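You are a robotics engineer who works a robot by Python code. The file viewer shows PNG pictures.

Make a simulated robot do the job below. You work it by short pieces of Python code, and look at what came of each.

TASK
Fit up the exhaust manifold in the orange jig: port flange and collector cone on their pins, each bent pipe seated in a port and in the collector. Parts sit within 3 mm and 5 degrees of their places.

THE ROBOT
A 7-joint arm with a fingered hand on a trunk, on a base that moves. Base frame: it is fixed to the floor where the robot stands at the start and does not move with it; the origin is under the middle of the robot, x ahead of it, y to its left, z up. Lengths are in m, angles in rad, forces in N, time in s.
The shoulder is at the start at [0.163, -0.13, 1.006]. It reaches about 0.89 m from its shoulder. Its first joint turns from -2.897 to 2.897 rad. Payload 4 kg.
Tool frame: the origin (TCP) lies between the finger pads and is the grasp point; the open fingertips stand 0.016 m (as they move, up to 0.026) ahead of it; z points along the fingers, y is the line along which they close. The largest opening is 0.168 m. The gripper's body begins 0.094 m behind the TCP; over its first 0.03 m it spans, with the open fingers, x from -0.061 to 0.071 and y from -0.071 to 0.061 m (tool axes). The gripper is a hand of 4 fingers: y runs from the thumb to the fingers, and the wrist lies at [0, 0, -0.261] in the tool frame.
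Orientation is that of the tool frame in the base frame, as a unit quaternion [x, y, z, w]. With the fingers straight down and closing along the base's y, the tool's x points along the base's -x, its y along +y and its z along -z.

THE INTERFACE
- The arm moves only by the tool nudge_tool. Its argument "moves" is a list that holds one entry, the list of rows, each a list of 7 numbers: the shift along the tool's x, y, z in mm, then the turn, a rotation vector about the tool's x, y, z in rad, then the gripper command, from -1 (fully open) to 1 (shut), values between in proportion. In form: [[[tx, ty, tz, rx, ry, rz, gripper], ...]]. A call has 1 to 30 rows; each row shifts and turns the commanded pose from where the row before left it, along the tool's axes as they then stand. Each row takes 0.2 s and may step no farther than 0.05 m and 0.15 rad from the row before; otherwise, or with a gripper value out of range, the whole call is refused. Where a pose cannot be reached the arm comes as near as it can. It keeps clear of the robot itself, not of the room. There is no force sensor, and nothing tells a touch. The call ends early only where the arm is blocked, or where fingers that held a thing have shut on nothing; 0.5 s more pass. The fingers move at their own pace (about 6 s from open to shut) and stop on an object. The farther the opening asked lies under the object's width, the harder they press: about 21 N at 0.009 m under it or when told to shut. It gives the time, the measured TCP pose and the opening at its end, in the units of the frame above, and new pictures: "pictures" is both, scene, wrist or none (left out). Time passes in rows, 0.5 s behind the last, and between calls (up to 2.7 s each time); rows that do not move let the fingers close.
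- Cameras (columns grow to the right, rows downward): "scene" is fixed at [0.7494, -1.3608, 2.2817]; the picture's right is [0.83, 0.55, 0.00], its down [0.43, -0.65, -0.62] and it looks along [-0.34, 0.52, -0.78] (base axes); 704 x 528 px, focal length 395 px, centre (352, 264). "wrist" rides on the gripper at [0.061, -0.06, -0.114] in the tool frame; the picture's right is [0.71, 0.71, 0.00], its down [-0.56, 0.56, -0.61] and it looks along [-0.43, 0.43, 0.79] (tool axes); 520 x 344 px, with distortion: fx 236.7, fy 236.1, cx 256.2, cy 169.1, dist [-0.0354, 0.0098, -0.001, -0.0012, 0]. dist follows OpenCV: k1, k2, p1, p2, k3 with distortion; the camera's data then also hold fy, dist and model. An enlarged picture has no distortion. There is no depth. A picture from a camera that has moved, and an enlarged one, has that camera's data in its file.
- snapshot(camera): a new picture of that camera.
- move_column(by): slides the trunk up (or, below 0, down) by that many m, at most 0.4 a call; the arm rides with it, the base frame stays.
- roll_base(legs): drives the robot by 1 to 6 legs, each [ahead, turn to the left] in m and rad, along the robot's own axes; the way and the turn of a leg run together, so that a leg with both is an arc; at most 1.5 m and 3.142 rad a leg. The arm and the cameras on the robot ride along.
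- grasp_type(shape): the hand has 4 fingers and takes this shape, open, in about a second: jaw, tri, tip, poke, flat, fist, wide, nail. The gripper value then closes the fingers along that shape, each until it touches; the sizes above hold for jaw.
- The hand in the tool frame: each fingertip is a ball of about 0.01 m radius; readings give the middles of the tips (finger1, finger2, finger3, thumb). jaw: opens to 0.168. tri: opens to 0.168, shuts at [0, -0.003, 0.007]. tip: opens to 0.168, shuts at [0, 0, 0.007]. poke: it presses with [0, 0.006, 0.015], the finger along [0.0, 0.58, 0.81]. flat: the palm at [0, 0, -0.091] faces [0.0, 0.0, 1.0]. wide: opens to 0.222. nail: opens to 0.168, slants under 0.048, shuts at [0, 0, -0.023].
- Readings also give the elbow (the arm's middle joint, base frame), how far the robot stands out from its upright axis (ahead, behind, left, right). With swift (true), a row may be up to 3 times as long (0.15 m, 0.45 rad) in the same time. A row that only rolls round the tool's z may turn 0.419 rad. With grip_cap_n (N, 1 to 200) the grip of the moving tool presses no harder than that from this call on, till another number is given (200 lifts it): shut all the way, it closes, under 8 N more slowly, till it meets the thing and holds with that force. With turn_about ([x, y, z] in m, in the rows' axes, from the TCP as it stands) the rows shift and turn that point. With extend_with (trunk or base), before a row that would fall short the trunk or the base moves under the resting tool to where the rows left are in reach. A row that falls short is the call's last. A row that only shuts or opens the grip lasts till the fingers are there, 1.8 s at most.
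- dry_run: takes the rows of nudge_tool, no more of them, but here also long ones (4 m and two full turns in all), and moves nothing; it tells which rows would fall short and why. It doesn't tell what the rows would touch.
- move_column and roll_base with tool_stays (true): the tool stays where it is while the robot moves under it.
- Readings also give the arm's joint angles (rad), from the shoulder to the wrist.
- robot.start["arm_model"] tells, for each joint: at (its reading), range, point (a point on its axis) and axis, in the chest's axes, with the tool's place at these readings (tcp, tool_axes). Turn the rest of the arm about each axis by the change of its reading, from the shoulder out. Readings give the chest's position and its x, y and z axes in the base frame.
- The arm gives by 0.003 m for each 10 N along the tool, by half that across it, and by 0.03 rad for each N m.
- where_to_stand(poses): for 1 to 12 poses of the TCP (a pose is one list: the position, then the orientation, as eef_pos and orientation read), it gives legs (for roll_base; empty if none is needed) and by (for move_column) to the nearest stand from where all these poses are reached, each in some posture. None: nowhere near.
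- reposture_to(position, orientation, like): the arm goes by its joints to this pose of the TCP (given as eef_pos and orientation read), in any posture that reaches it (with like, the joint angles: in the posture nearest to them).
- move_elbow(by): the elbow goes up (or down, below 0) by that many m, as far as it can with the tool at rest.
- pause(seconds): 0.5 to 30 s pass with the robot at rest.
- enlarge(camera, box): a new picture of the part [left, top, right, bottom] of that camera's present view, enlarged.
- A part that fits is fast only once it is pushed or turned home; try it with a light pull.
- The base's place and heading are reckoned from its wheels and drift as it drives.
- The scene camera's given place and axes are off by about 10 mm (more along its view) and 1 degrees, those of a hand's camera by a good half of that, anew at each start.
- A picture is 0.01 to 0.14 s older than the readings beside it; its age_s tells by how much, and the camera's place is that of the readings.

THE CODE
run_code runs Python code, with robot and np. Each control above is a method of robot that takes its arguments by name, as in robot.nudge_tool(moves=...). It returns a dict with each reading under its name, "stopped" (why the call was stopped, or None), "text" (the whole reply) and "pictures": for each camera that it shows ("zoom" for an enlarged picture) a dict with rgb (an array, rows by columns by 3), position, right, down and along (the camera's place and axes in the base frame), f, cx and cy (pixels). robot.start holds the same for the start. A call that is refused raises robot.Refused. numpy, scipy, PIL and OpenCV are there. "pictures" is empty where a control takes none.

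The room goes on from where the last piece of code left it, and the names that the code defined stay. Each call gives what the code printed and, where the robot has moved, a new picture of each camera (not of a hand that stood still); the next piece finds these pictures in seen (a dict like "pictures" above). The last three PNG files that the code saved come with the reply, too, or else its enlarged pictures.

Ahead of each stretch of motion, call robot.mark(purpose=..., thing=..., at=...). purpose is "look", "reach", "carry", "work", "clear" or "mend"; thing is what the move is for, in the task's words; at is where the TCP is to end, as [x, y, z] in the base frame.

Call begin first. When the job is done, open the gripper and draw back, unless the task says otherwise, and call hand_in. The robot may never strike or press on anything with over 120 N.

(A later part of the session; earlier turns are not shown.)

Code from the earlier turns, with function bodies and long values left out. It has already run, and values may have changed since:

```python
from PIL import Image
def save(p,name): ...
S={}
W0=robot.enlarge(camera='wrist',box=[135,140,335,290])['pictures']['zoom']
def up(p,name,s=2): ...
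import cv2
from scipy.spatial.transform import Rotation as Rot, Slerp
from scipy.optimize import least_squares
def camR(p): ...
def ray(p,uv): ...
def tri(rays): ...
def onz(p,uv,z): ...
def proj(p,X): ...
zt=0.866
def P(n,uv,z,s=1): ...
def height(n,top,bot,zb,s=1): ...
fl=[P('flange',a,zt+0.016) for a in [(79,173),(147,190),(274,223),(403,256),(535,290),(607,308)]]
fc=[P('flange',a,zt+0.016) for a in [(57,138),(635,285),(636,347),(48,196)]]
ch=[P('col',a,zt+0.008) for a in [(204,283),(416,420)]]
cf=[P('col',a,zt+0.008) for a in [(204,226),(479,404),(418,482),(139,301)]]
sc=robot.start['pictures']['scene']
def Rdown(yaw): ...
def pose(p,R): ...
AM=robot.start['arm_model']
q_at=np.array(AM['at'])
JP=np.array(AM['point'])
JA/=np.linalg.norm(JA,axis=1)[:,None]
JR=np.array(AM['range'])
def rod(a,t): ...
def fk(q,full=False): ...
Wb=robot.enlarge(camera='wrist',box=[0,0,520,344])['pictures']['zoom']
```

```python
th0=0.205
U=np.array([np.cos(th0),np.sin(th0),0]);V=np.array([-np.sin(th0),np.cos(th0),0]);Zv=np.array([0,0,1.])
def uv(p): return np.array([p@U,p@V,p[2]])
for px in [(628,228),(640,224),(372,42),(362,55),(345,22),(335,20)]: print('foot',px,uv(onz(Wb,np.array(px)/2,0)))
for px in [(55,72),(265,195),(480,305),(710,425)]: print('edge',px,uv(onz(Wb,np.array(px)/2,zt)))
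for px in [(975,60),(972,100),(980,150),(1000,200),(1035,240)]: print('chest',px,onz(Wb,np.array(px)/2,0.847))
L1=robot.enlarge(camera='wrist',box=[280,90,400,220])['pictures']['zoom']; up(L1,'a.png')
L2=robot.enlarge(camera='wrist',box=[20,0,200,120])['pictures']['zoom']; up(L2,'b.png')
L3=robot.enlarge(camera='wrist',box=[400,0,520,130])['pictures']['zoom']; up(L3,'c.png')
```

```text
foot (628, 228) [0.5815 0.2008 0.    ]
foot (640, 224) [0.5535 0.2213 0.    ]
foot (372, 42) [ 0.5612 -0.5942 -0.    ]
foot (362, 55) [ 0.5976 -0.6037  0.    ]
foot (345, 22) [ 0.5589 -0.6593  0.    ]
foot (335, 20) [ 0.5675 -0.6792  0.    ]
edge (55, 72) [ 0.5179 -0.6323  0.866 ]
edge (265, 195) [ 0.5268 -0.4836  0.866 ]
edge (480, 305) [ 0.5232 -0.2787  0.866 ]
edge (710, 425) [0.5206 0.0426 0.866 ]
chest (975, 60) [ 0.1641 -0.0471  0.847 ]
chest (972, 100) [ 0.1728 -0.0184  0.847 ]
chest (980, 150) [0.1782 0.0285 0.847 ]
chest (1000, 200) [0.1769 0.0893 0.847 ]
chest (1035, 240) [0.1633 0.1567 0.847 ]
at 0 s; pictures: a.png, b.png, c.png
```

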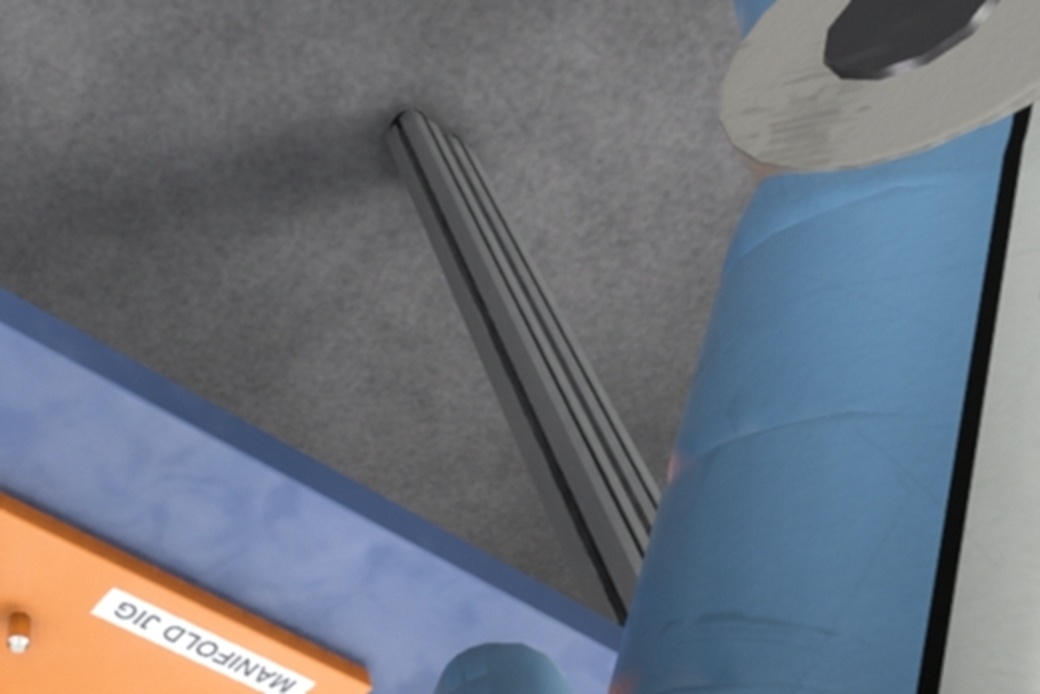

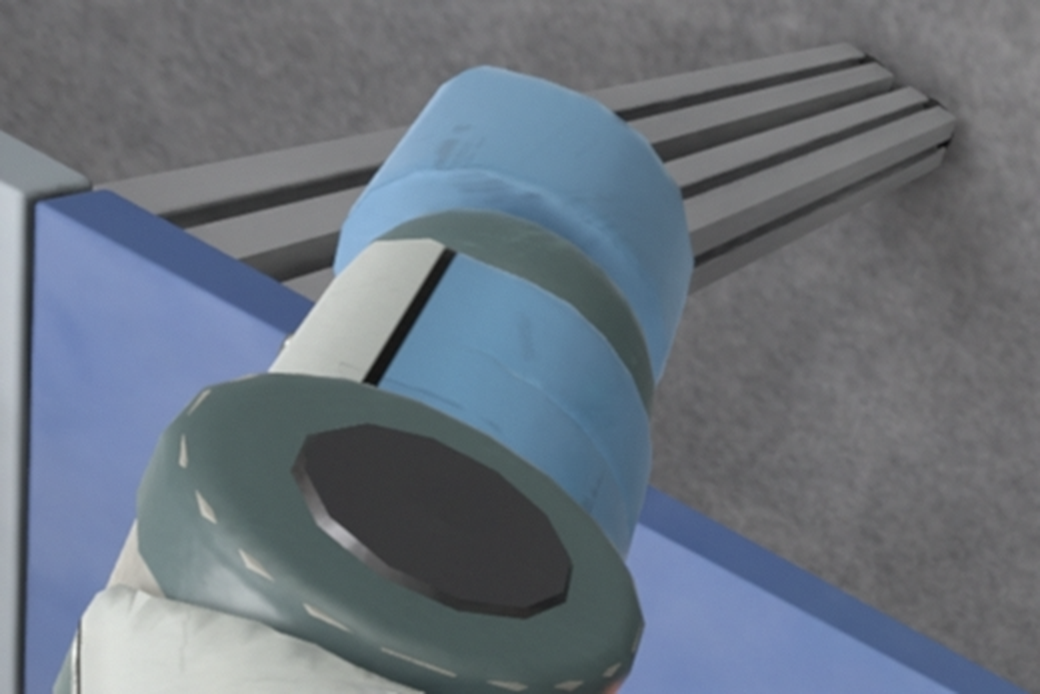

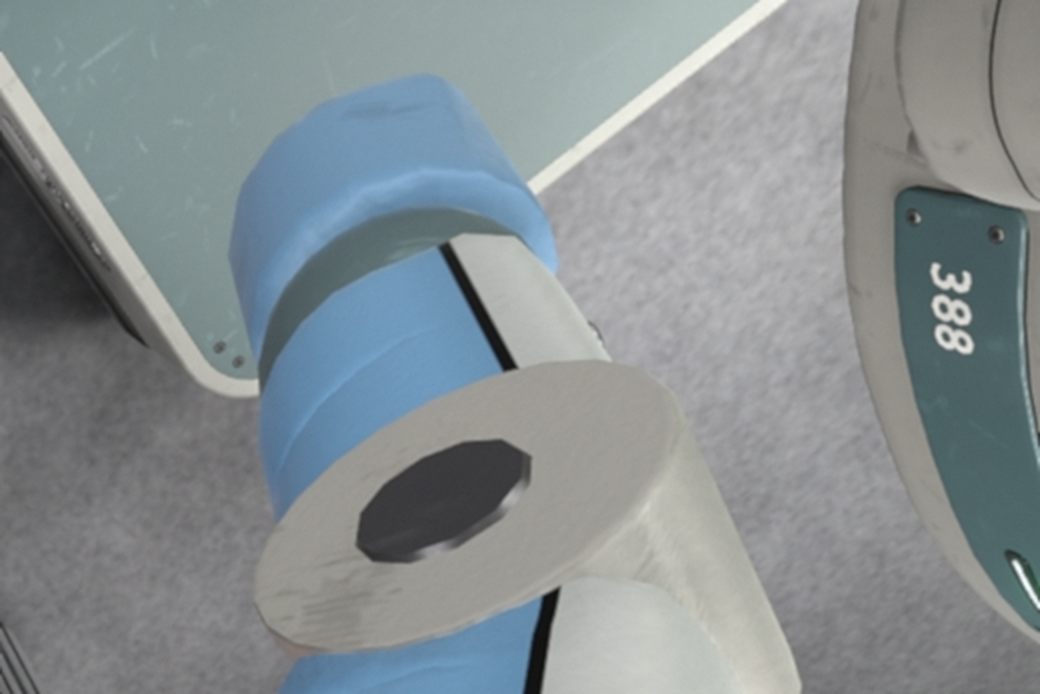

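```python
import time, pickle
CAM=dict(scene=(394.6,352,264,704,528),wrist=(236.7,256.2,169.1,520,344))
def mosaic(cam,box,mag=6,ov=0.18):
    f0,cx0,cy0,W,H=CAM[cam]
    l,t,r,b=[int(round(x)) for x in box]; l=max(l,0);t=max(t,0);r=min(r,W);b=min(b,H)
    tw,th=int(W/mag),int(H/mag)
    def starts(a,b,w,M):
        if b-a<=w: return [int(np.clip((a+b-w)//2,0,M-w))]
        n=int(np.ceil((b-a-w)/(w*(1-ov))))+1; return [int(x) for x in np.linspace(a,b-w,n)]
    F=f0*mag;CX=(cx0-l)*mag;CY=(cy0-t)*mag;OW,OH=int((r-l)*mag),int((b-t)*mag)
    acc=np.zeros((OH,OW,3),np.float32);ws=np.zeros((OH,OW),np.float32)
    for y in starts(t,b,th,H):
        for x in starts(l,r,tw,W):
            p=robot.enlarge(camera=cam,box=[x,y,x+tw,y+th])['pictures']['zoom']
            s=F/p['f'];h,w=p['rgb'].shape[:2]
            M=np.array([[s,0,(0.5-p['cx'])*s+CX-0.5],[0,s,(0.5-p['cy'])*s+CY-0.5]])
            wx=np.minimum(np.arange(w),np.arange(w)[::-1])/w;wy=np.minimum(np.arange(h),np.arange(h)[::-1])/h
            wt=cv2.warpAffine(np.outer(wy,wx).astype(np.float32)+1e-6,M,(OW,OH))
            acc+=cv2.warpAffine(p['rgb'].astype(np.float32),M,(OW,OH),flags=cv2.INTER_CUBIC,borderMode=cv2.BORDER_REPLICATE)*wt[...,None];ws+=wt
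    out={k:p[k] for k in('position','right','down','along')}
    out.update(rgb=np.clip(acc/np.maximum(ws,1e-9)[...,None],0,255).astype(np.uint8),f=F,cx=CX,cy=CY,cam=cam)
    return out
t0=time.time();M0=mosaic('scene',[460,195,630,375]);print(time.time()-t0,M0['rgb'].shape);save(M0,'a.png')
t0=time.time();MW0=mosaic('wrist',[135,140,335,290],5);print(time.time()-t0);save(MW0,'b.png')
MH0=mosaic('scene',[385,160,500,247]);save(MH0,'c.png')
```

```text
5.121176481246948 (1080, 1020, 3)
7.536932945251465
at 0 s; pictures: a.png, b.png, c.png
```

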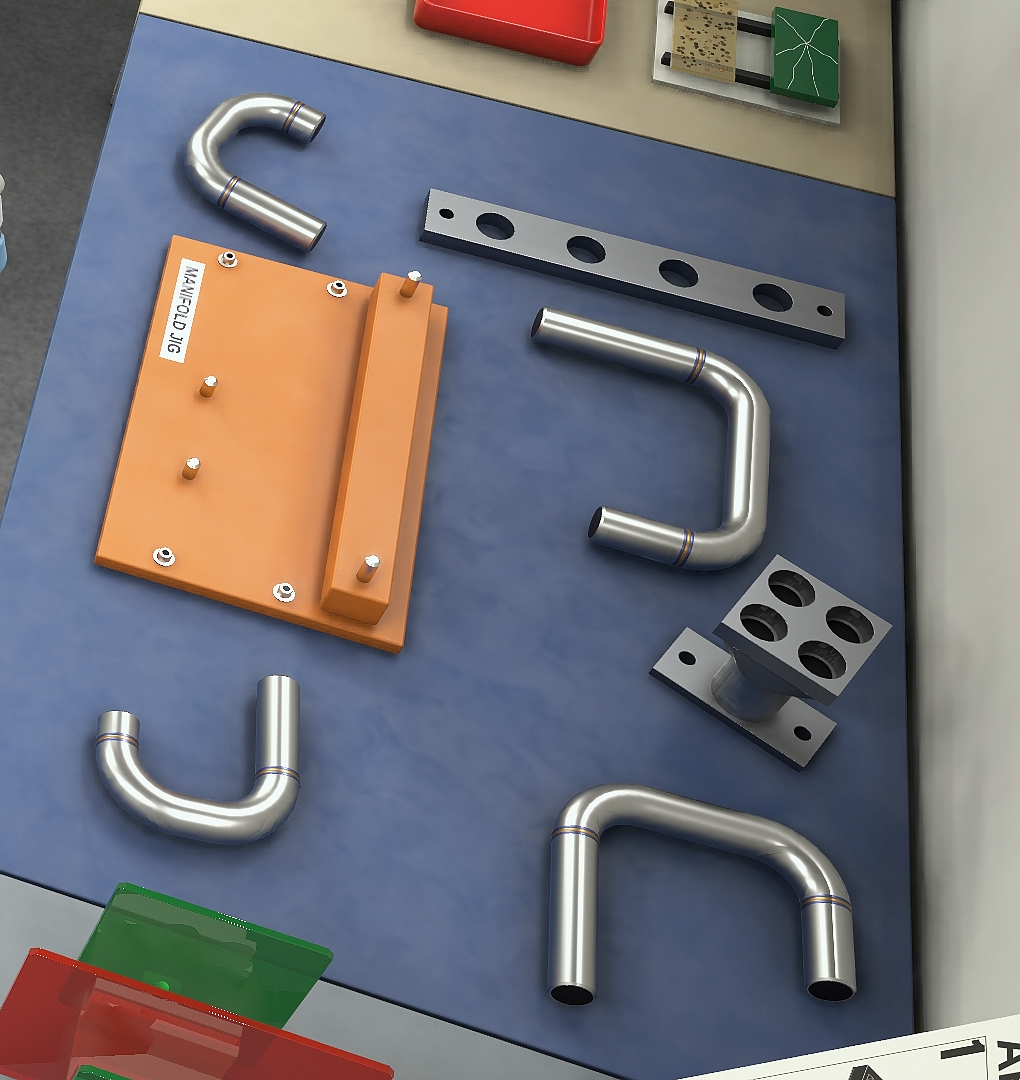

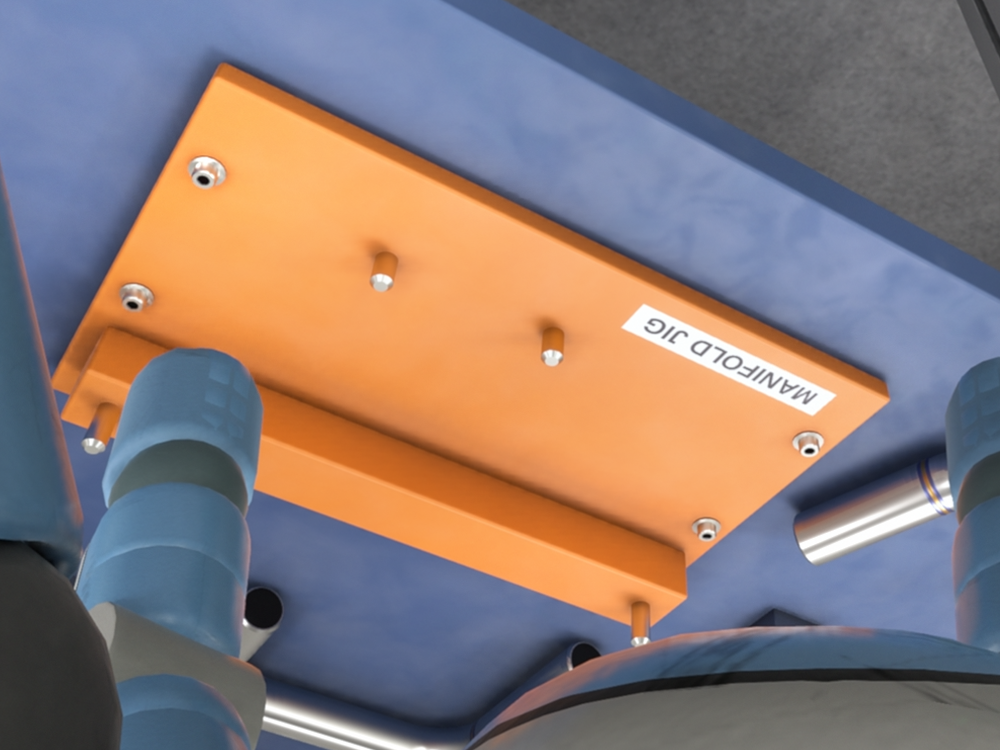

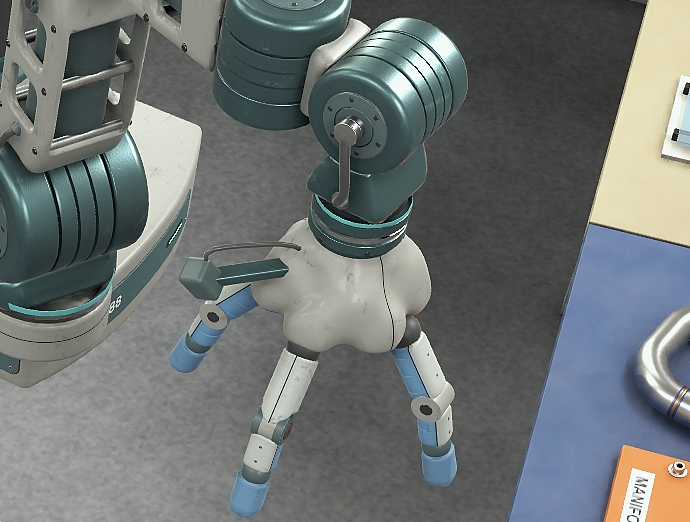

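```python
from scipy.ndimage import map_coordinates,gaussian_filter
import copy
A=np.array
def TT(R=np.eye(3),p=(0,0,0)):
    T=np.eye(4);T[:3,:3]=R;T[:3,3]=p;return T
def Rz(a): return rod([0,0,1.],a)
def Rx(a): return rod([1.,0,0],a)
def Ry(a): return rod([0,1.,0],a)
def T6(v): return TT(Rot.from_rotvec(v[3:6]).as_matrix(),v[:3])
def V6(T): return np.r_[T[:3,3],Rot.from_matrix(T[:3,:3]).as_rotvec()]
inv=np.linalg.inv
def ap(T,X): return np.asarray(X)@T[:3,:3].T+T[:3,3]
def seg(a,b,n):
    a,b=A(a,float),A(b,float);t=(np.arange(n)+0.7)/(n+0.4); return a+t[:,None]*(b-a),np.tile((b-a)/np.linalg.norm(b-a),(n,1))
def circ(c,r,n):
    t=np.arange(n)*2*np.pi/n; return A(c)+r*np.c_[np.cos(t),np.sin(t),0*t],np.c_[-np.sin(t),np.cos(t),0*t]
def rect(x0,x1,y0,y1,z,nx,ny): return [seg((x0,y0,z),(x1,y0,z),nx),seg((x0,y1,z),(x1,y1,z),nx),seg((x0,y0,z),(x0,y1,z),ny),seg((x1,y0,z),(x1,y1,z),ny)]
def boxe(x0,x1,y0,y1,z0,z1,nx,ny,nz,bot=True):
    return rect(x0,x1,y0,y1,z1,nx,ny)+(rect(x0,x1,y0,y1,z0,nx,ny) if bot else [])+([seg((x,y,z0),(x,y,z1),nz) for x in(x0,x1) for y in(y0,y1)] if nz else [])
def sil(C,Tn,r,cam):
    w=cam-C;w=w-(w*Tn).sum(1)[:,None]*Tn;d=np.linalg.norm(w,axis=1)[:,None];w/=d;b=np.cross(Tn,w);s=np.minimum(r/d,.99);c=np.sqrt(1-s*s)
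    return [(C+r*(s*w+c*b),Tn),(C+r*(s*w-c*b),Tn)]
def cat(L): return np.vstack([a for a,b in L]),np.vstack([b for a,b in L])
def sbox(X,x0,x1,y0,y1,z0,z1):
    return np.maximum(A([x0,y0,z0])-X,X-A([x1,y1,z1])).max(-1)
def scyl(X,c,r,z0,z1): return np.maximum(np.hypot(X[...,0]-c[0],X[...,1]-c[1])-r,np.maximum(z0-X[...,2],X[...,2]-z1))
def pins(g): return [(0,g['fp'],g['rh'],g['pin1']),(0,-g['fp'],g['rh'],g['pin1']),(g['cx'],g['cy']+g['cp'],g['ph'],g['pin2']),(g['cx'],g['cy']-g['cp'],g['ph'],g['pin2'])]
def cline(g,n,dens=1.):
    sp,L,R,dl=g['sp'+n],g['L'+n],g['R'],g['dl'];k=lambda x:max(2,int(x*dens));big=n in'BD'
    out=[seg((0,0,0.003),(0,0,L),k(16 if big else 12))]
    t=(np.arange(k(10))+.5)/k(10)*np.pi/2
    out.append((np.c_[-R+R*np.cos(t),0*t,L+R*np.sin(t)],np.c_[-np.sin(t),0*t,np.cos(t)]))
    out.append(seg((-R,0,L+R),(-sp+R,0,L+R),k(12 if big else 4)))
    out.append((np.c_[-sp+R-R*np.sin(t),0*t,L+R*np.cos(t)],np.c_[-np.cos(t),0*t,-np.sin(t)]))
    out.append(seg((-sp,0,L),(-sp,0,dl+0.003),k(10 if big else 5)))
    return cat(out)
def edges(n,g,cam):
    if n=='J':
        L=boxe(g['px0'],g['px1'],g['py0'],g['py1'],0,g['ph'],16,24,0)+rect(-g['rw'],g['rw'],-g['rl'],g['rl'],g['rh'],8,24)
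        L+=rect(g['lx0'],g['lx1'],g['ly0'],g['ly1'],g['ph']+0.0003,4,12)
        L+=[circ((x,y,g['sh']),g['sr'],10) for x in(g['sx0'],g['sx1']) for y in(g['sy0'],g['sy1'])]
        for x,y,z,h in pins(g): L+=sil(*seg((x,y,z+0.002),(x,y,z+h-0.004),5),g['pr'],cam)
    elif n=='F':
        L=boxe(-g['fw'],g['fw'],-g['fl'],g['fl'],0,g['ft'],6,24,2)+[circ((0,k*g['pp'],g['ft']),g['hr'],24) for k in(-1.5,-.5,.5,1.5)]+[circ((0,k*g['fp'],g['ft']),g['phr'],16) for k in(-1,1)]
    elif n=='K':
        L=boxe(-g['cw'],g['cw'],-g['cl'],g['cl'],0,g['ct'],8,14,0)+boxe(-g['tw'],g['tw'],-g['tw'],g['tw'],g['ch']-g['tt'],g['ch'],12,12,2)
        L+=[circ((a*g['hp'],b*g['hp'],g['ch']),g['khr'],24) for a in(-1,1) for b in(-1,1)]+[circ((0,k*g['cp'],g['ct']),g['phr'],16) for k in(-1,1)]
    else:
        L=sil(*cline(g,n),g['r'],cam)+[circ((0,0,0),g['re'],24),circ((-g['sp'+n],0,g['dl']),g['re'],24)]
    return cat(L)
def sdf(n,g,X):
    if n=='J':
        d=np.minimum(sbox(X,g['px0'],g['px1'],g['py0'],g['py1'],-0.01,g['ph']),sbox(X,-g['rw'],g['rw'],-g['rl'],g['rl'],0,g['rh']))
        for x,y,z,h in pins(g): d=np.minimum(d,scyl(X,(x,y),g['pr'],0,z+h))
        return d
    if n=='F': return sbox(X,-g['fw'],g['fw'],-g['fl'],g['fl'],0,g['ft'])
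    if n=='K':
        d=np.minimum(sbox(X,-g['cw'],g['cw'],-g['cl'],g['cl'],0,g['ct']),sbox(X,-g['tw'],g['tw'],-g['tw'],g['tw'],g['ch']-g['tt'],g['ch']))
        return np.minimum(d,scyl(X,(0,0),np.interp(X[...,2],[0.035,0.085],[0.024,0.041]),0,g['ch']-0.005))
    sp,L,R,dl=g['sp'+n],g['L'+n],g['R'],g['dl']
    qx=np.abs(X[...,0]+sp/2)-(sp/2-R);qz=X[...,2]-L
    d2=np.hypot(np.maximum(qx,0),np.maximum(qz,0))+np.minimum(np.maximum(qx,qz),0)-R
    return np.maximum(np.hypot(d2,X[...,1])-g['r'],np.where(X[...,0]<-sp/2,dl,0)-X[...,2])
def flat(v): return TT(Rz(v[2]),(v[0],v[1],zt))
RL=A([[1,0,0],[0,0,-1],[0,1,0.]])  # pipe lying: local y up
def lying(v,g): return TT(Rz(v[2])@RL,(v[0],v[1],zt+g['r']))
def home(n): return (lambda g:flat(g['T'+n])) if n in'JFK' else (lambda g:lying(g['T'+n],g))
Rs0=camR(M0)
def sceneT(g): return TT(Rot.from_rotvec([*g['stilt'],0]).as_matrix()@Rs0,g['spos'])
class View:
    def __init__(s,pic,camT,objs,mask=None,sig=0.5,occ=None):
        s.p=pic;s.camT=camT;s.objs=objs;s.mask=mask;s.sig=sig;s.occ=occ or {};s.im=gaussian_filter(pic['rgb'].astype(np.float32),(0.7,0.7,0));s.m={}
    def pr(s,Tc,X):
        c=ap(Tc,X);z=np.maximum(c[:,2],1e-3);return np.c_[c[:,0]/z*s.p['f']+s.p['cx'],c[:,1]/z*s.p['f']+s.p['cy']]
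    def pts(s,g,n):
        Tc=inv(s.camT(g))@s.objs[n](g);X,Tn=edges(n,g,inv(Tc)[:3,3]);return Tc,X,Tn
    def vis(s,g,n):
        Tc,X,Tn=s.pts(g,n);u=s.pr(Tc,X);t=s.pr(Tc,X+1e-4*Tn)-u;t/=np.linalg.norm(t,axis=1)[:,None]+1e-12;nr=np.c_[-t[:,1],t[:,0]]
        H,W=s.im.shape[:2];ok=(u[:,0]>4)&(u[:,0]<W-4)&(u[:,1]>4)&(u[:,1]<H-4)
        if s.mask is not None: ok&=~s.mask[np.clip(u[:,1],0,H-1).astype(int),np.clip(u[:,0],0,W-1).astype(int)]
        Xw=ap(s.objs[n](g),X);d=s.camT(g)[:3,3]-Xw;D=np.linalg.norm(d,axis=1)[:,None];d/=D
        ts=np.r_[np.arange(0.0007,0.02,0.0007),np.arange(0.02,0.3,0.003)];Y=Xw[:,None]+np.minimum(ts[None],D)[...,None]*d[:,None]
        for m,f in {**s.objs,**s.occ}.items(): ok&=sdf(m,g,ap(inv(f(g)),Y)).min(1)>(-0.00012 if m==n else 0.0007)
        return u,nr,ok
    def match(s,g,k=4,thr=4):
        for n in s.objs:
            u,nr,ok=s.vis(g,n);o=np.arange(-k-1,k+1.01,0.5);tg=np.c_[nr[:,1],-nr[:,0]]
            pf=0
            for sh in(-1,0,1):
                Pn=u[:,None]+sh*tg[:,None]+o[None,:,None]*nr[:,None]-0.5
                pf=pf+np.stack([map_coordinates(s.im[...,c],[Pn[...,1],Pn[...,0]],order=1,mode='nearest') for c in range(3)],-1)/3
            gr=np.linalg.norm(pf[:,2:]-pf[:,:-2],axis=-1);oo=o[1:-1]
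            pk=np.zeros_like(gr,bool);pk[:,1:-1]=(gr[:,1:-1]>=gr[:,2:])&(gr[:,1:-1]>=gr[:,:-2])
            j=(gr*pk*np.exp(-0.5*(oo/(0.7*k))**2)).argmax(1);i=np.arange(len(j));ok&=pk[i,j]&(gr[i,j]>thr);j=np.clip(j,1,len(oo)-2)
            a,b,c=gr[i,j-1],gr[i,j],gr[i,j+1];off=oo[j]+0.25*(a-c)/np.minimum(a-2*b+c,-1e-6)
            s.m[n]=(np.where(ok)[0],(u+off[:,None]*nr)[ok],nr[ok],np.clip(b[ok]/20,0.3,1))
    def res(s,g,n):
        i,t,nr,w=s.m[n]
        if len(i)==0: return np.zeros(0)
        Tc,X,_=s.pts(g,n);return ((s.pr(Tc,X[i])-t)*nr).sum(1)
    def resid(s,g,only=None): return np.concatenate([np.zeros(0)]+[s.res(g,n)*s.m[n][3]/s.sig for n in s.objs if only is None or n in only])
    def stat(s,g): return {n:(len(s.m[n][0]),round(float(np.median(np.abs(s.res(g,n)))),2)) for n in s.objs if len(s.m[n][0])}
    def draw(s,g,name,box=None,sc=1):
        im=s.p['rgb'];l,t,r,b=box or(0,0,im.shape[1],im.shape[0]);im=cv2.resize(im[t:b,l:r],None,fx=sc,fy=sc,interpolation=cv2.INTER_CUBIC if sc>=1 else cv2.INTER_AREA).copy()
        for n in s.objs:
            u,nr,ok=s.vis(g,n)
            for x in u[ok]: cv2.circle(im,tuple(int(v) for v in((x-[l,t])*sc-0.5)*16),20,(0,255,0),-1,cv2.LINE_AA,4)
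        Image.fromarray(im).save(name)
def fit(g,views,keys,ks=(6,4,2.5),prior=None,only=None,nfev=8):
    sz=[np.size(g[k]) for k in keys];x0=np.concatenate([np.ravel(g[k]) for k in keys]).astype(float)
    def mk(x):
        h=dict(g);i=0
        for k,n in zip(keys,sz): h[k]=x[i:i+n].copy() if np.ndim(g[k]) else float(x[i]);i+=n
        return h
    for k in ks:
        for v in views: v.match(mk(x0),k)
        c=max(1.,k/2)
        def f(dx):
            h=mk(x0+dx*1e-3);r=np.concatenate([v.resid(h,only) for v in views]);r=np.sign(r)*c*np.sqrt(np.log1p((r/c)**2))
            return np.r_[r,dx*0.01,prior(h) if prior else []]
        so=least_squares(f,np.zeros(len(x0)),diff_step=None,max_nfev=nfev,x_scale=3.0);x0=x0+so.x*1e-3
    g.update(mk(x0));sd=np.sqrt(np.diag(inv(so.jac.T@so.jac)));out={};i=0
    for k,n in zip(keys,sz): out[k]=sd[i:i+n];i+=n
    return out
G=dict(stilt=np.zeros(2),spos=A(M0['position']),fp=.1428,rh=.037,ph=.0115,pin1=.021,pin2=.015,pr=.005,cx=-.126,cy=-.0324,cp=.042,rw=.021,rl=.157,sh=.018,sr=.0025,
 fw=.0245,fl=.1577,ft=.0128,pp=.07,hr=.0155,phr=.0056,cw=.0245,cl=.055,ct=.0072,tw=.04,ch=.098,tt=.0125,hp=.0202,khr=.0155,r=.0145,re=.0135,R=.04,dl=.0555,
 spA=.116,spB=.185,spC=.106,spD=.155,LA=.0785,LC=.0785,LB=.1155,LD=.1155)
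p3=P('jig',(958,170),zt+.057,2);p4=P('jig',(864,797),zt+.057,2);d=p3-p4
G['TJ']=np.r_[(p3+p4)[:2]/2,np.arctan2(-d[0],d[1])];Ji=inv(flat(G['TJ']))
def jl(px,h): return ap(Ji,P('jig',px,zt+h,2))
a,b,c=jl((427,82),.0115),jl((932,984),.0115),jl((1031,241),.0115);print(a,b,c)
G.update(px0=a[0],py1=a[1],px1=b[0],py0=b[1])
a,b=jl((446,133),.0115),jl((447,363),.0115);G.update(lx0=a[0],ly1=a[1],lx1=b[0],ly0=b[1])
a,b=jl((548,127),.018),jl((673,859),.018);G.update(sx0=a[0],sy1=a[1],sx1=b[0],sy0=b[1])
a,b=jl((509,400),.026),jl((470,581),.026);G.update(cx=(a+b)[0]/2,cy=(a+b)[1]/2)
a,b=[P('flange',x,zt+.0128) for x in[(79,173),(607,308)]];d=b-a;G['TF']=np.r_[(a+b)[:2]/2,np.arctan2(-d[0],d[1])]
a,b=ch;d=b-a;G['TK']=np.r_[(a+b)[:2]/2,np.arctan2(-d[0],d[1])]
for n,(p,d) in dict(A=([.6822,.1502],[.9985,-.05]),B=([.8559,.1556],[-.981,-.1941]),C=([.8023,-.2761],[-.3307,.9437]),D=([1.0369,-.396],[.2519,-.9677])).items():
    G['T'+n]=np.r_[p,np.arctan2(-d[0],d[1])]
v0=View(M0,sceneT,{n:home(n) for n in'JFKABCD'})
t0=time.time()
fit(G,[v0],['T'+n for n in'JFKABCD'],ks=(6,4));print(time.time()-t0,v0.stat(G))
v0.draw(G,'a.png',(80,70,920,1020),1.5)
```

```text
[-0.1752  0.1652  0.0115] [ 0.0392 -0.1722  0.0115] [0.0385 0.1659 0.0115]
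0.9956371784210205 {'J': (285, 0.65), 'F': (224, 0.63), 'K': (261, 0.42), 'A': (123, 1.32), 'B': (163, 1.18), 'C': (75, 0.85), 'D': (164, 1.36)}
at 0 s; pictures: a.png
```

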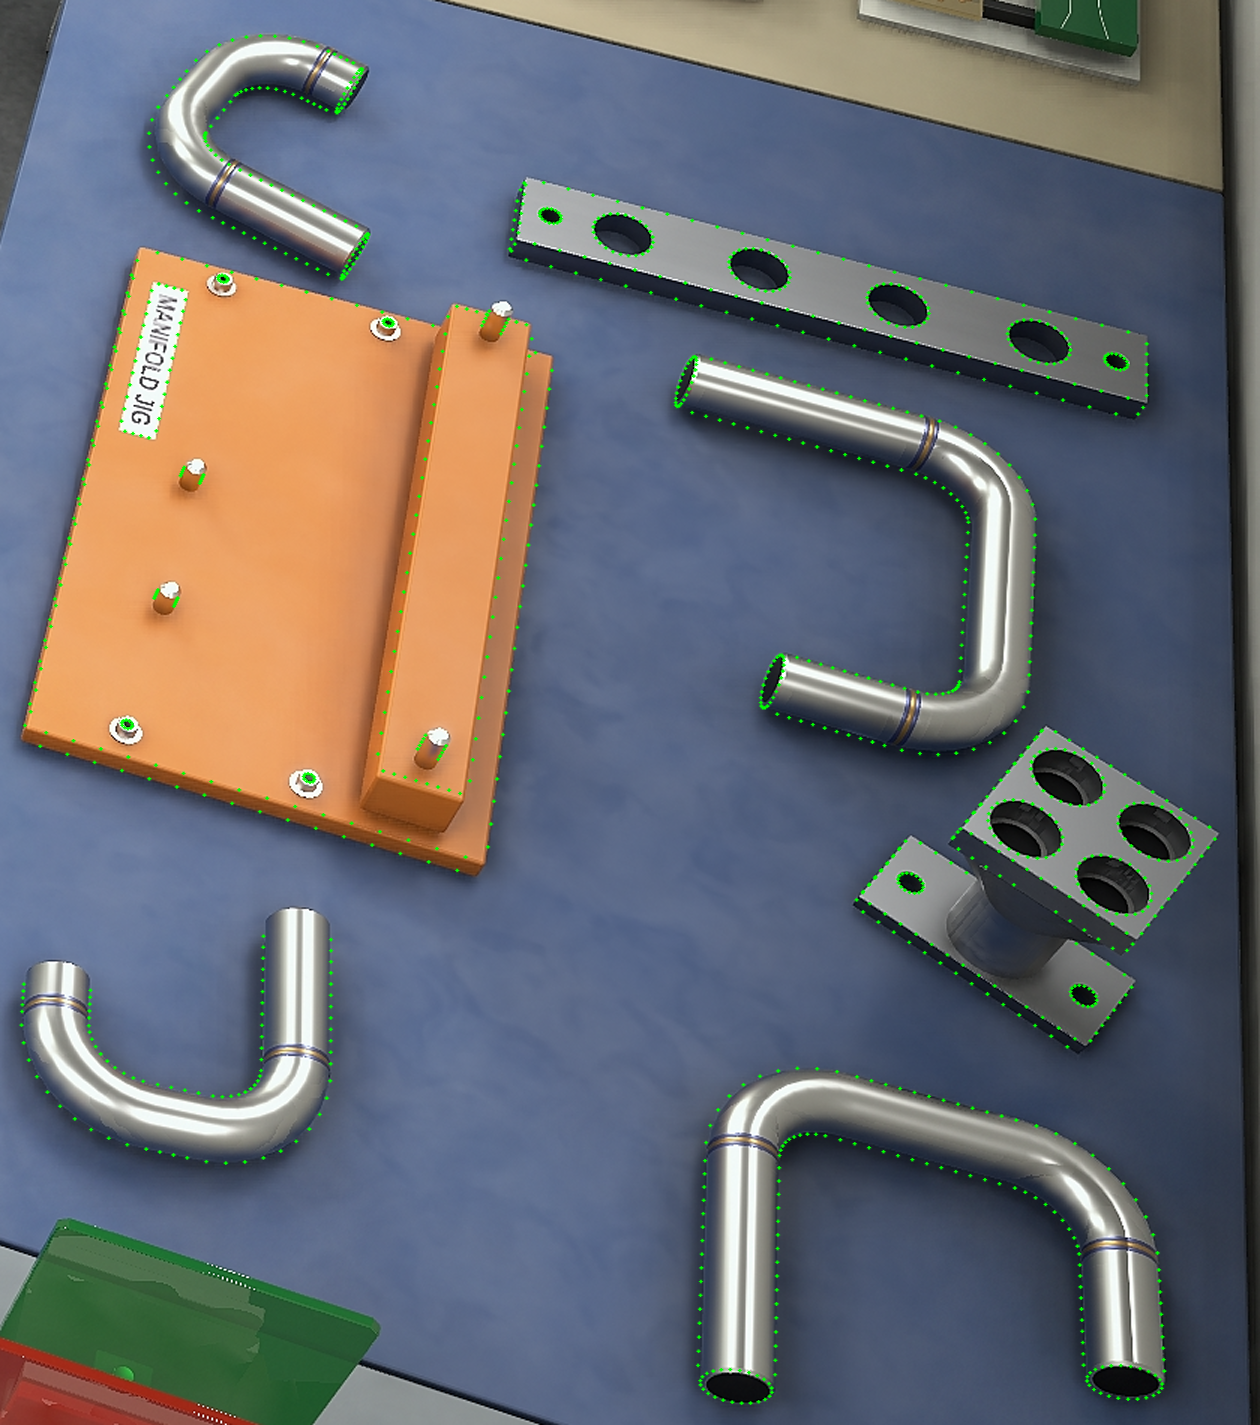

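```python
dimsJ='px0 px1 py0 py1 ph rw rl rh lx0 lx1 ly0 ly1 sx0 sx1 sy0 sy1 sr pr cx cy'.split()
dimsF='fw fl ft pp hr fp phr'.split();dimsK='cw cl ct tw ch tt hp khr cp'.split();dimsP='r re R dl spA spB spC spD LA LB LC LD'.split()
G0=copy.deepcopy(G)
sd=fit(G,[v0],['T'+n for n in'JFKABCD']+dimsJ+dimsF+dimsK+dimsP+['stilt'],ks=(5,4,3,2.5,2),prior=lambda h:[(h['rh']-.037)/.001,(h['ph']-.0115)/.001])
print(v0.stat(G));print({k:np.round(A(G[k])*1000,2).tolist() for k in G});print(sd['stilt'])
v0.draw(G,'a.png',(80,70,920,1020),1.5)
def ik(p,R,q0,it=60,w=0.0):
    q=A(q0,float)
    for _ in range(it):
        pp,RR,pts,ax=fk(q,True);e=np.r_[p-pp,0.3*Rot.from_matrix(R@RR.T).as_rotvec()]
        if np.linalg.norm(e)<1e-5: break
        J=np.vstack([np.cross(ax,pp-pts).T,0.3*ax.T]);dq=J.T@np.linalg.solve(J@J.T+1e-5*np.eye(6),e);q=np.clip(q+dq*min(1,0.4/np.abs(dq).max()),JR[:,0],JR[:,1])
    return q,np.linalg.norm(e)
from scipy.optimize import minimize
def bestik(p,R,seeds):
    best=(-9,None)
    for s in seeds:
        q,e=ik(p,R,s)
        if e>0.05: continue
        def eq(x):
            pp,RR=fk(x[:7]);return np.r_[p-pp,0.3*Rot.from_matrix(R@RR.T).as_rotvec()]
        so=minimize(lambda x:-x[7],np.r_[q,0],method='SLSQP',constraints=[dict(type='eq',fun=eq),dict(type='ineq',fun=lambda x:np.r_[x[:7]-JR[:,0],JR[:,1]-x[:7]]-x[7])],options=dict(maxiter=30))
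        if np.linalg.norm(eq(so.x))<1e-4 and so.x[7]>best[0]: best=(so.x[7],so.x[:7])
    return best
def Rtool(z,camdir):
    z=A(z,float);z/=np.linalg.norm(z);c=A(camdir,float);c=c-(c@z)*z;c/=np.linalg.norm(c);r=np.cross(z,c)
    return np.c_[(c+r)/2**.5,(r-c)/2**.5,z]
def seat(n,g):
    k,a,b=dict(D=(-1.5,-1,-1),C=(-.5,1,-1),A=(.5,1,1),B=(1.5,-1,1))[n]
    p=A([0,k*g['pp'],g['rh']]);h=A([g['cx']+a*g['hp'],g['cy']+b*g['hp'],g['rh']]);d=p-h
    return TT(Rz(np.arctan2(d[1],d[0])),p),np.linalg.norm(d)
for n in 'ABCD': print(n,seat(n,G)[1],G['sp'+n])
def chestT(u,v,hd=0,z=1.085):
    R=Rz(th0+hd);return TT(R,u*U+v*V+z*Zv-R@A([0.06,0,0]))
for n in 'D':
    Tp=flat(G['TJ'])@seat(n,G)[0]
    Tg=TT(Rtool([0,-1,0],[0,0,1]),[-G['sp'+n]/2,0.007,G['L'+n]+G['R']])
    for u in(0.3,0.37):
      for v in(-0.15,-0.05,0,0.05,0.1,0.15,0.2):
        T=inv(chestT(u,v))@Tp@Tg
        print(n,u,v,*bestik(T[:3,3],T[:3,:3],[[-1.3,1.8,0.7,1.3,1.2,-1,a] for a in(-1.5,1.5)]))
```

```text
{'J': (257, 0.1), 'F': (224, 0.06), 'K': (259, 0.1), 'A': (101, 0.51), 'B': (160, 0.36), 'C': (56, 0.41), 'D': (164, 0.33)}
{'stilt': [1.02, -2.02], 'spos': [749.4, -1360.8, 2281.7], 'fp': 143.34, 'rh': 37.14, 'ph': 10.05, 'pin1': 21.0, 'pin2': 15.0, 'pr': 4.96, 'cx': -130.96, 'cy': -56.6, 'cp': 42.08, 'rw': 19.29, 'rl': 160.27, 'sh': 18.0, 'sr': 2.19, 'fw': 25.07, 'fl': 158.31, 'ft': 13.39, 'pp': 70.16, 'hr': 14.84, 'phr': 5.55, 'cw': 25.05, 'cl': 55.0, 'ct': 7.29, 'tw': 40.02, 'ch': 97.59, 'tt': 13.47, 'hp': 20.04, 'khr': 14.88, 'r': 13.59, 're': 12.08, 'R': 42.39, 'dl': 56.23, 'spA': 114.45, 'spB': 185.46, 'spC': 106.19, 'spD': 156.41, 'LA': 76.59, 'LC': 177.95, 'LB': 115.06, 'LD': 114.16, 'TJ': [792.62, -32.37, 212.03], 'px0': -175.11, 'py1': 169.41, 'px1': 39.67, 'py0': -170.89, 'lx0': -164.38, 'ly1': 145.68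, 'lx1': -146.02, 'ly0': 34.82, 'sx0': -130.28, 'sy1': 154.16, 'sx1': -45.16, 'sy0': -156.55, 'TF': [902.93, 267.94, -1358.37], 'TK': [1078.64, -97.03, -1798.26], 'TA': [685.02, 149.99, -1672.26], 'TB': [858.4, 160.09, 1767.82], 'TC': [773.72, -179.57, 325.51], 'TD': [1040.11, -393.41, -2883.91]}
[1.2842 0.603 ]
A 0.1320405353647674 0.1144514797480498
B 0.20714118477896756 0.1854586346523902
C 0.11845096356412936 0.10619230235811693
D 0.15368960430795273 0.15641025901804684
D 0.3 -0.15 -9 None
D 0.3 -0.05 -9 None
D 0.3 0 -0.045598335904977125 [-1.4688  1.7196  1.1938  0.958   1.5117 -0.0388  2.9363]
D 0.3 0.05 0.06360628108185289 [-1.5253  1.8746  1.5771  0.0985  1.4025 -0.0177  2.4598]
D 0.3 0.1 0.16929628935203375 [-1.4118  1.8692  1.5257  0.2042  1.2968 -0.0435  2.5095]
D 0.3 0.15 0.27049691061911574 [-1.2591  1.822   1.4751  0.3054  1.1956 -0.0779  2.5513]
D 0.3 0.2 0.36331915306811596 [-1.0739  1.7354  1.4277  0.3982  1.1028 -0.1172  2.5836]
D 0.37 -0.15 -9 None
D 0.37 -0.05 -9 None
D 0.37 0 -0.03449155731647669 [-1.504   1.7962  0.958   1.5091  1.5006 -0.0875 -3.0336]
D 0.37 0.05 0.050266890955211405 [-1.7544  2.1221  1.1605  1.0138  1.4158 -0.106   2.9517]
D 0.37 0.1 0.16071128988426084 [-1.6892  2.1703  1.226   0.8489  1.3054 -0.1438  2.8413]
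D 0.37 0.15 0.2228249515062796 [-1.5276  2.1334  1.25    0.7796  1.1847 -0.184   2.7791]
D 0.37 0.2 0.29033218395317784 [-1.3418  2.0659  1.2818  0.6981  1.0642 -0.2074  2.7116]
at 0 s; pictures: a.png
```

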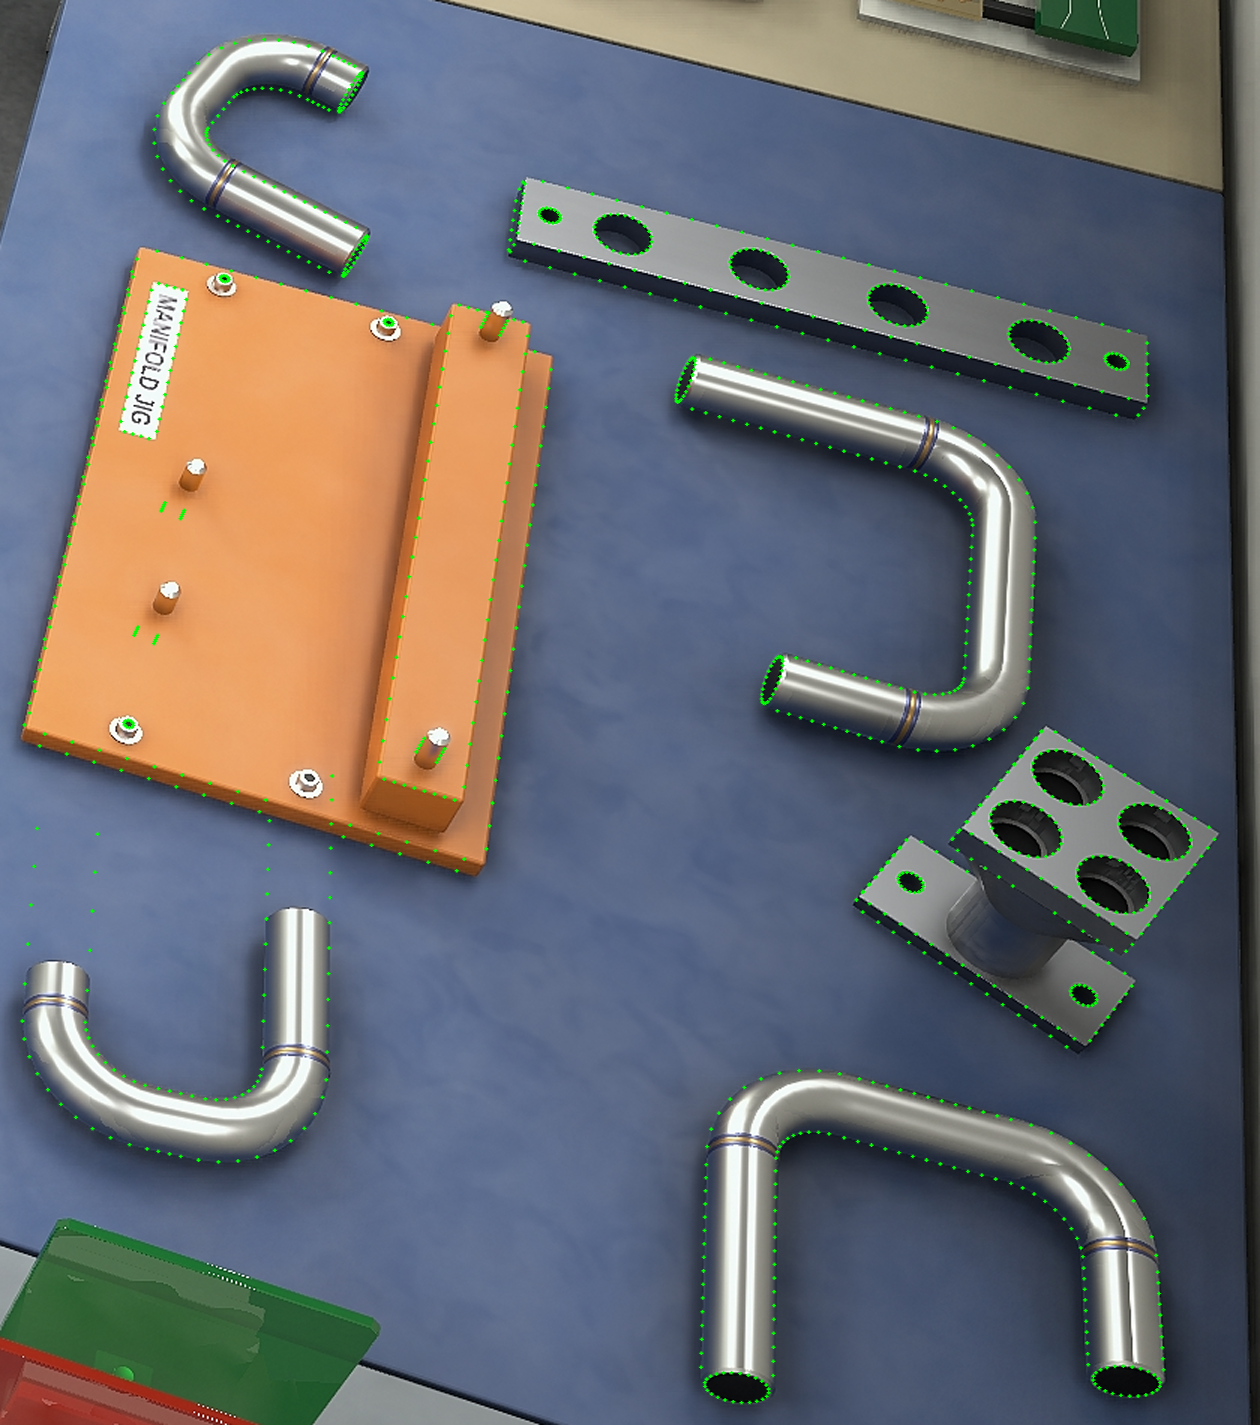

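```python
for k in('cx','cy','LC','TC','sx0','sx1','sy0','sy1'): G[k]=copy.deepcopy(G0[k])
def drive(s,legs,n=1):
    x,y,h=s;out=[]
    for d,t in legs:
        for i in range(n):
            dd,tt=d/n,t/n;c=dd*np.sinc(tt/2/np.pi);x+=c*np.cos(h+tt/2);y+=c*np.sin(h+tt/2);h+=tt;out.append((x,y,h))
    return A(out)
tgt=np.r_[(0.303*U-0.2*V)[:2],th0-0.12]
so=least_squares(lambda x:drive(robot.start['robot x, y, heading'],[[0.08,x[0]],[x[1],x[2]]])[-1]-tgt,[-.7,.3,.8]);print(so.x,tgt)
legs=[[0.08,float(so.x[0])],[float(so.x[1]),float(so.x[2])]]
robot.mark(purpose='reach',thing='port flange',at=[0.903,0.268,0.884])
r=robot.roll_base(legs=legs);print(r['text'])
```

```text
[-0.8189  0.2967  0.9049] [ 0.3374 -0.1341  0.085 ]
t: 5.1
eef_pos: [0.8068, -0.3282, 1.1245]
orientation: [-0.056, 0.998, 0.0, 0.001]
width: 0.1681
shape: jaw
fingertips: [[0.0927, 0.0001, 0.0076], [0.0, 0.0924, 0.0072], [-0.093, 0.0004, 0.0073], [-0.0004, -0.0931, 0.0072]]
joint angles: [0.902, -0.354, -0.065, 1.635, -0.422, 1.571, -1.696]
elbow: [0.5411, -0.2374, 1.3513]
trunk travel left (down, up): [-0.569, 0.021]
robot x, y, heading: [0.3468, -0.119, 0.116]
stands out: [0.539, 0.258, 0.267, 0.365]
chest position: [0.346, -0.1185, 1.0846]
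chest axes: [[0.9935, 0.1135, 0.0001], [-0.1135, 0.9935, 0.0001], [-0.0001, -0.0001, 1.0]]
at 5 s; pictures: scene, wrist
```

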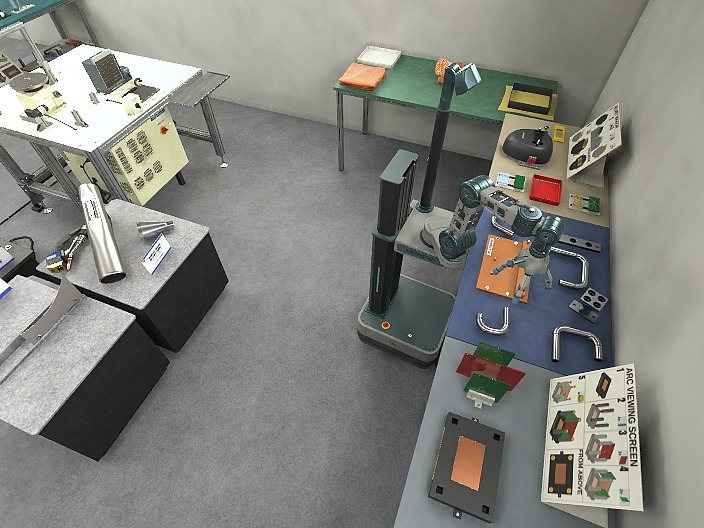

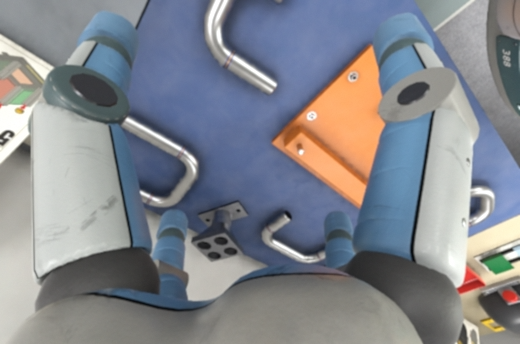

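```python
def camT(p): return TT(camR(p),p['position'])
def toolT(r): return TT(Rot.from_quat(r['orientation']).as_matrix(),r['eef_pos'])
LOG=[]
def look(mag=3,sbox=None,wbox=(0,0,520,300)):
    s=robot.snapshot(camera='wrist');d=dict(r={k:v for k,v in last.items() if k!='pictures'},raw=s['pictures']['wrist'],snap={k:v for k,v in s.items() if k!='pictures'})
    d['w']=mosaic('wrist',wbox,mag)
    if sbox is not None: d['s']=mosaic('scene',sbox)
    LOG.append(d);return d
last=r
t0=time.time();d=look(sbox=[460,195,630,375]);print(time.time()-t0,d['snap'])
print(inv(toolT(robot.start))@camT(W0));print(inv(toolT(r))@camT(d['w']))
save(d['w'],'a.png');save(d['s'],'b.png')
```

```text
27.503029584884644 {'stopped': None, 'text': 'taken', 'taken': ''}
[[ 0.7055 -0.5586 -0.4361  0.0611]
 [ 0.7087  0.5578  0.432  -0.0598]
 [ 0.0019 -0.6138  0.7894 -0.1144]
 [ 0.      0.      0.      1.    ]]
[[ 0.7077 -0.5581 -0.4332  0.0618]
 [ 0.7065  0.5585  0.4346 -0.0601]
 [-0.0006 -0.6136  0.7896 -0.1144]
 [ 0.      0.      0.      1.    ]]
at 5 s; pictures: a.png, b.png
```

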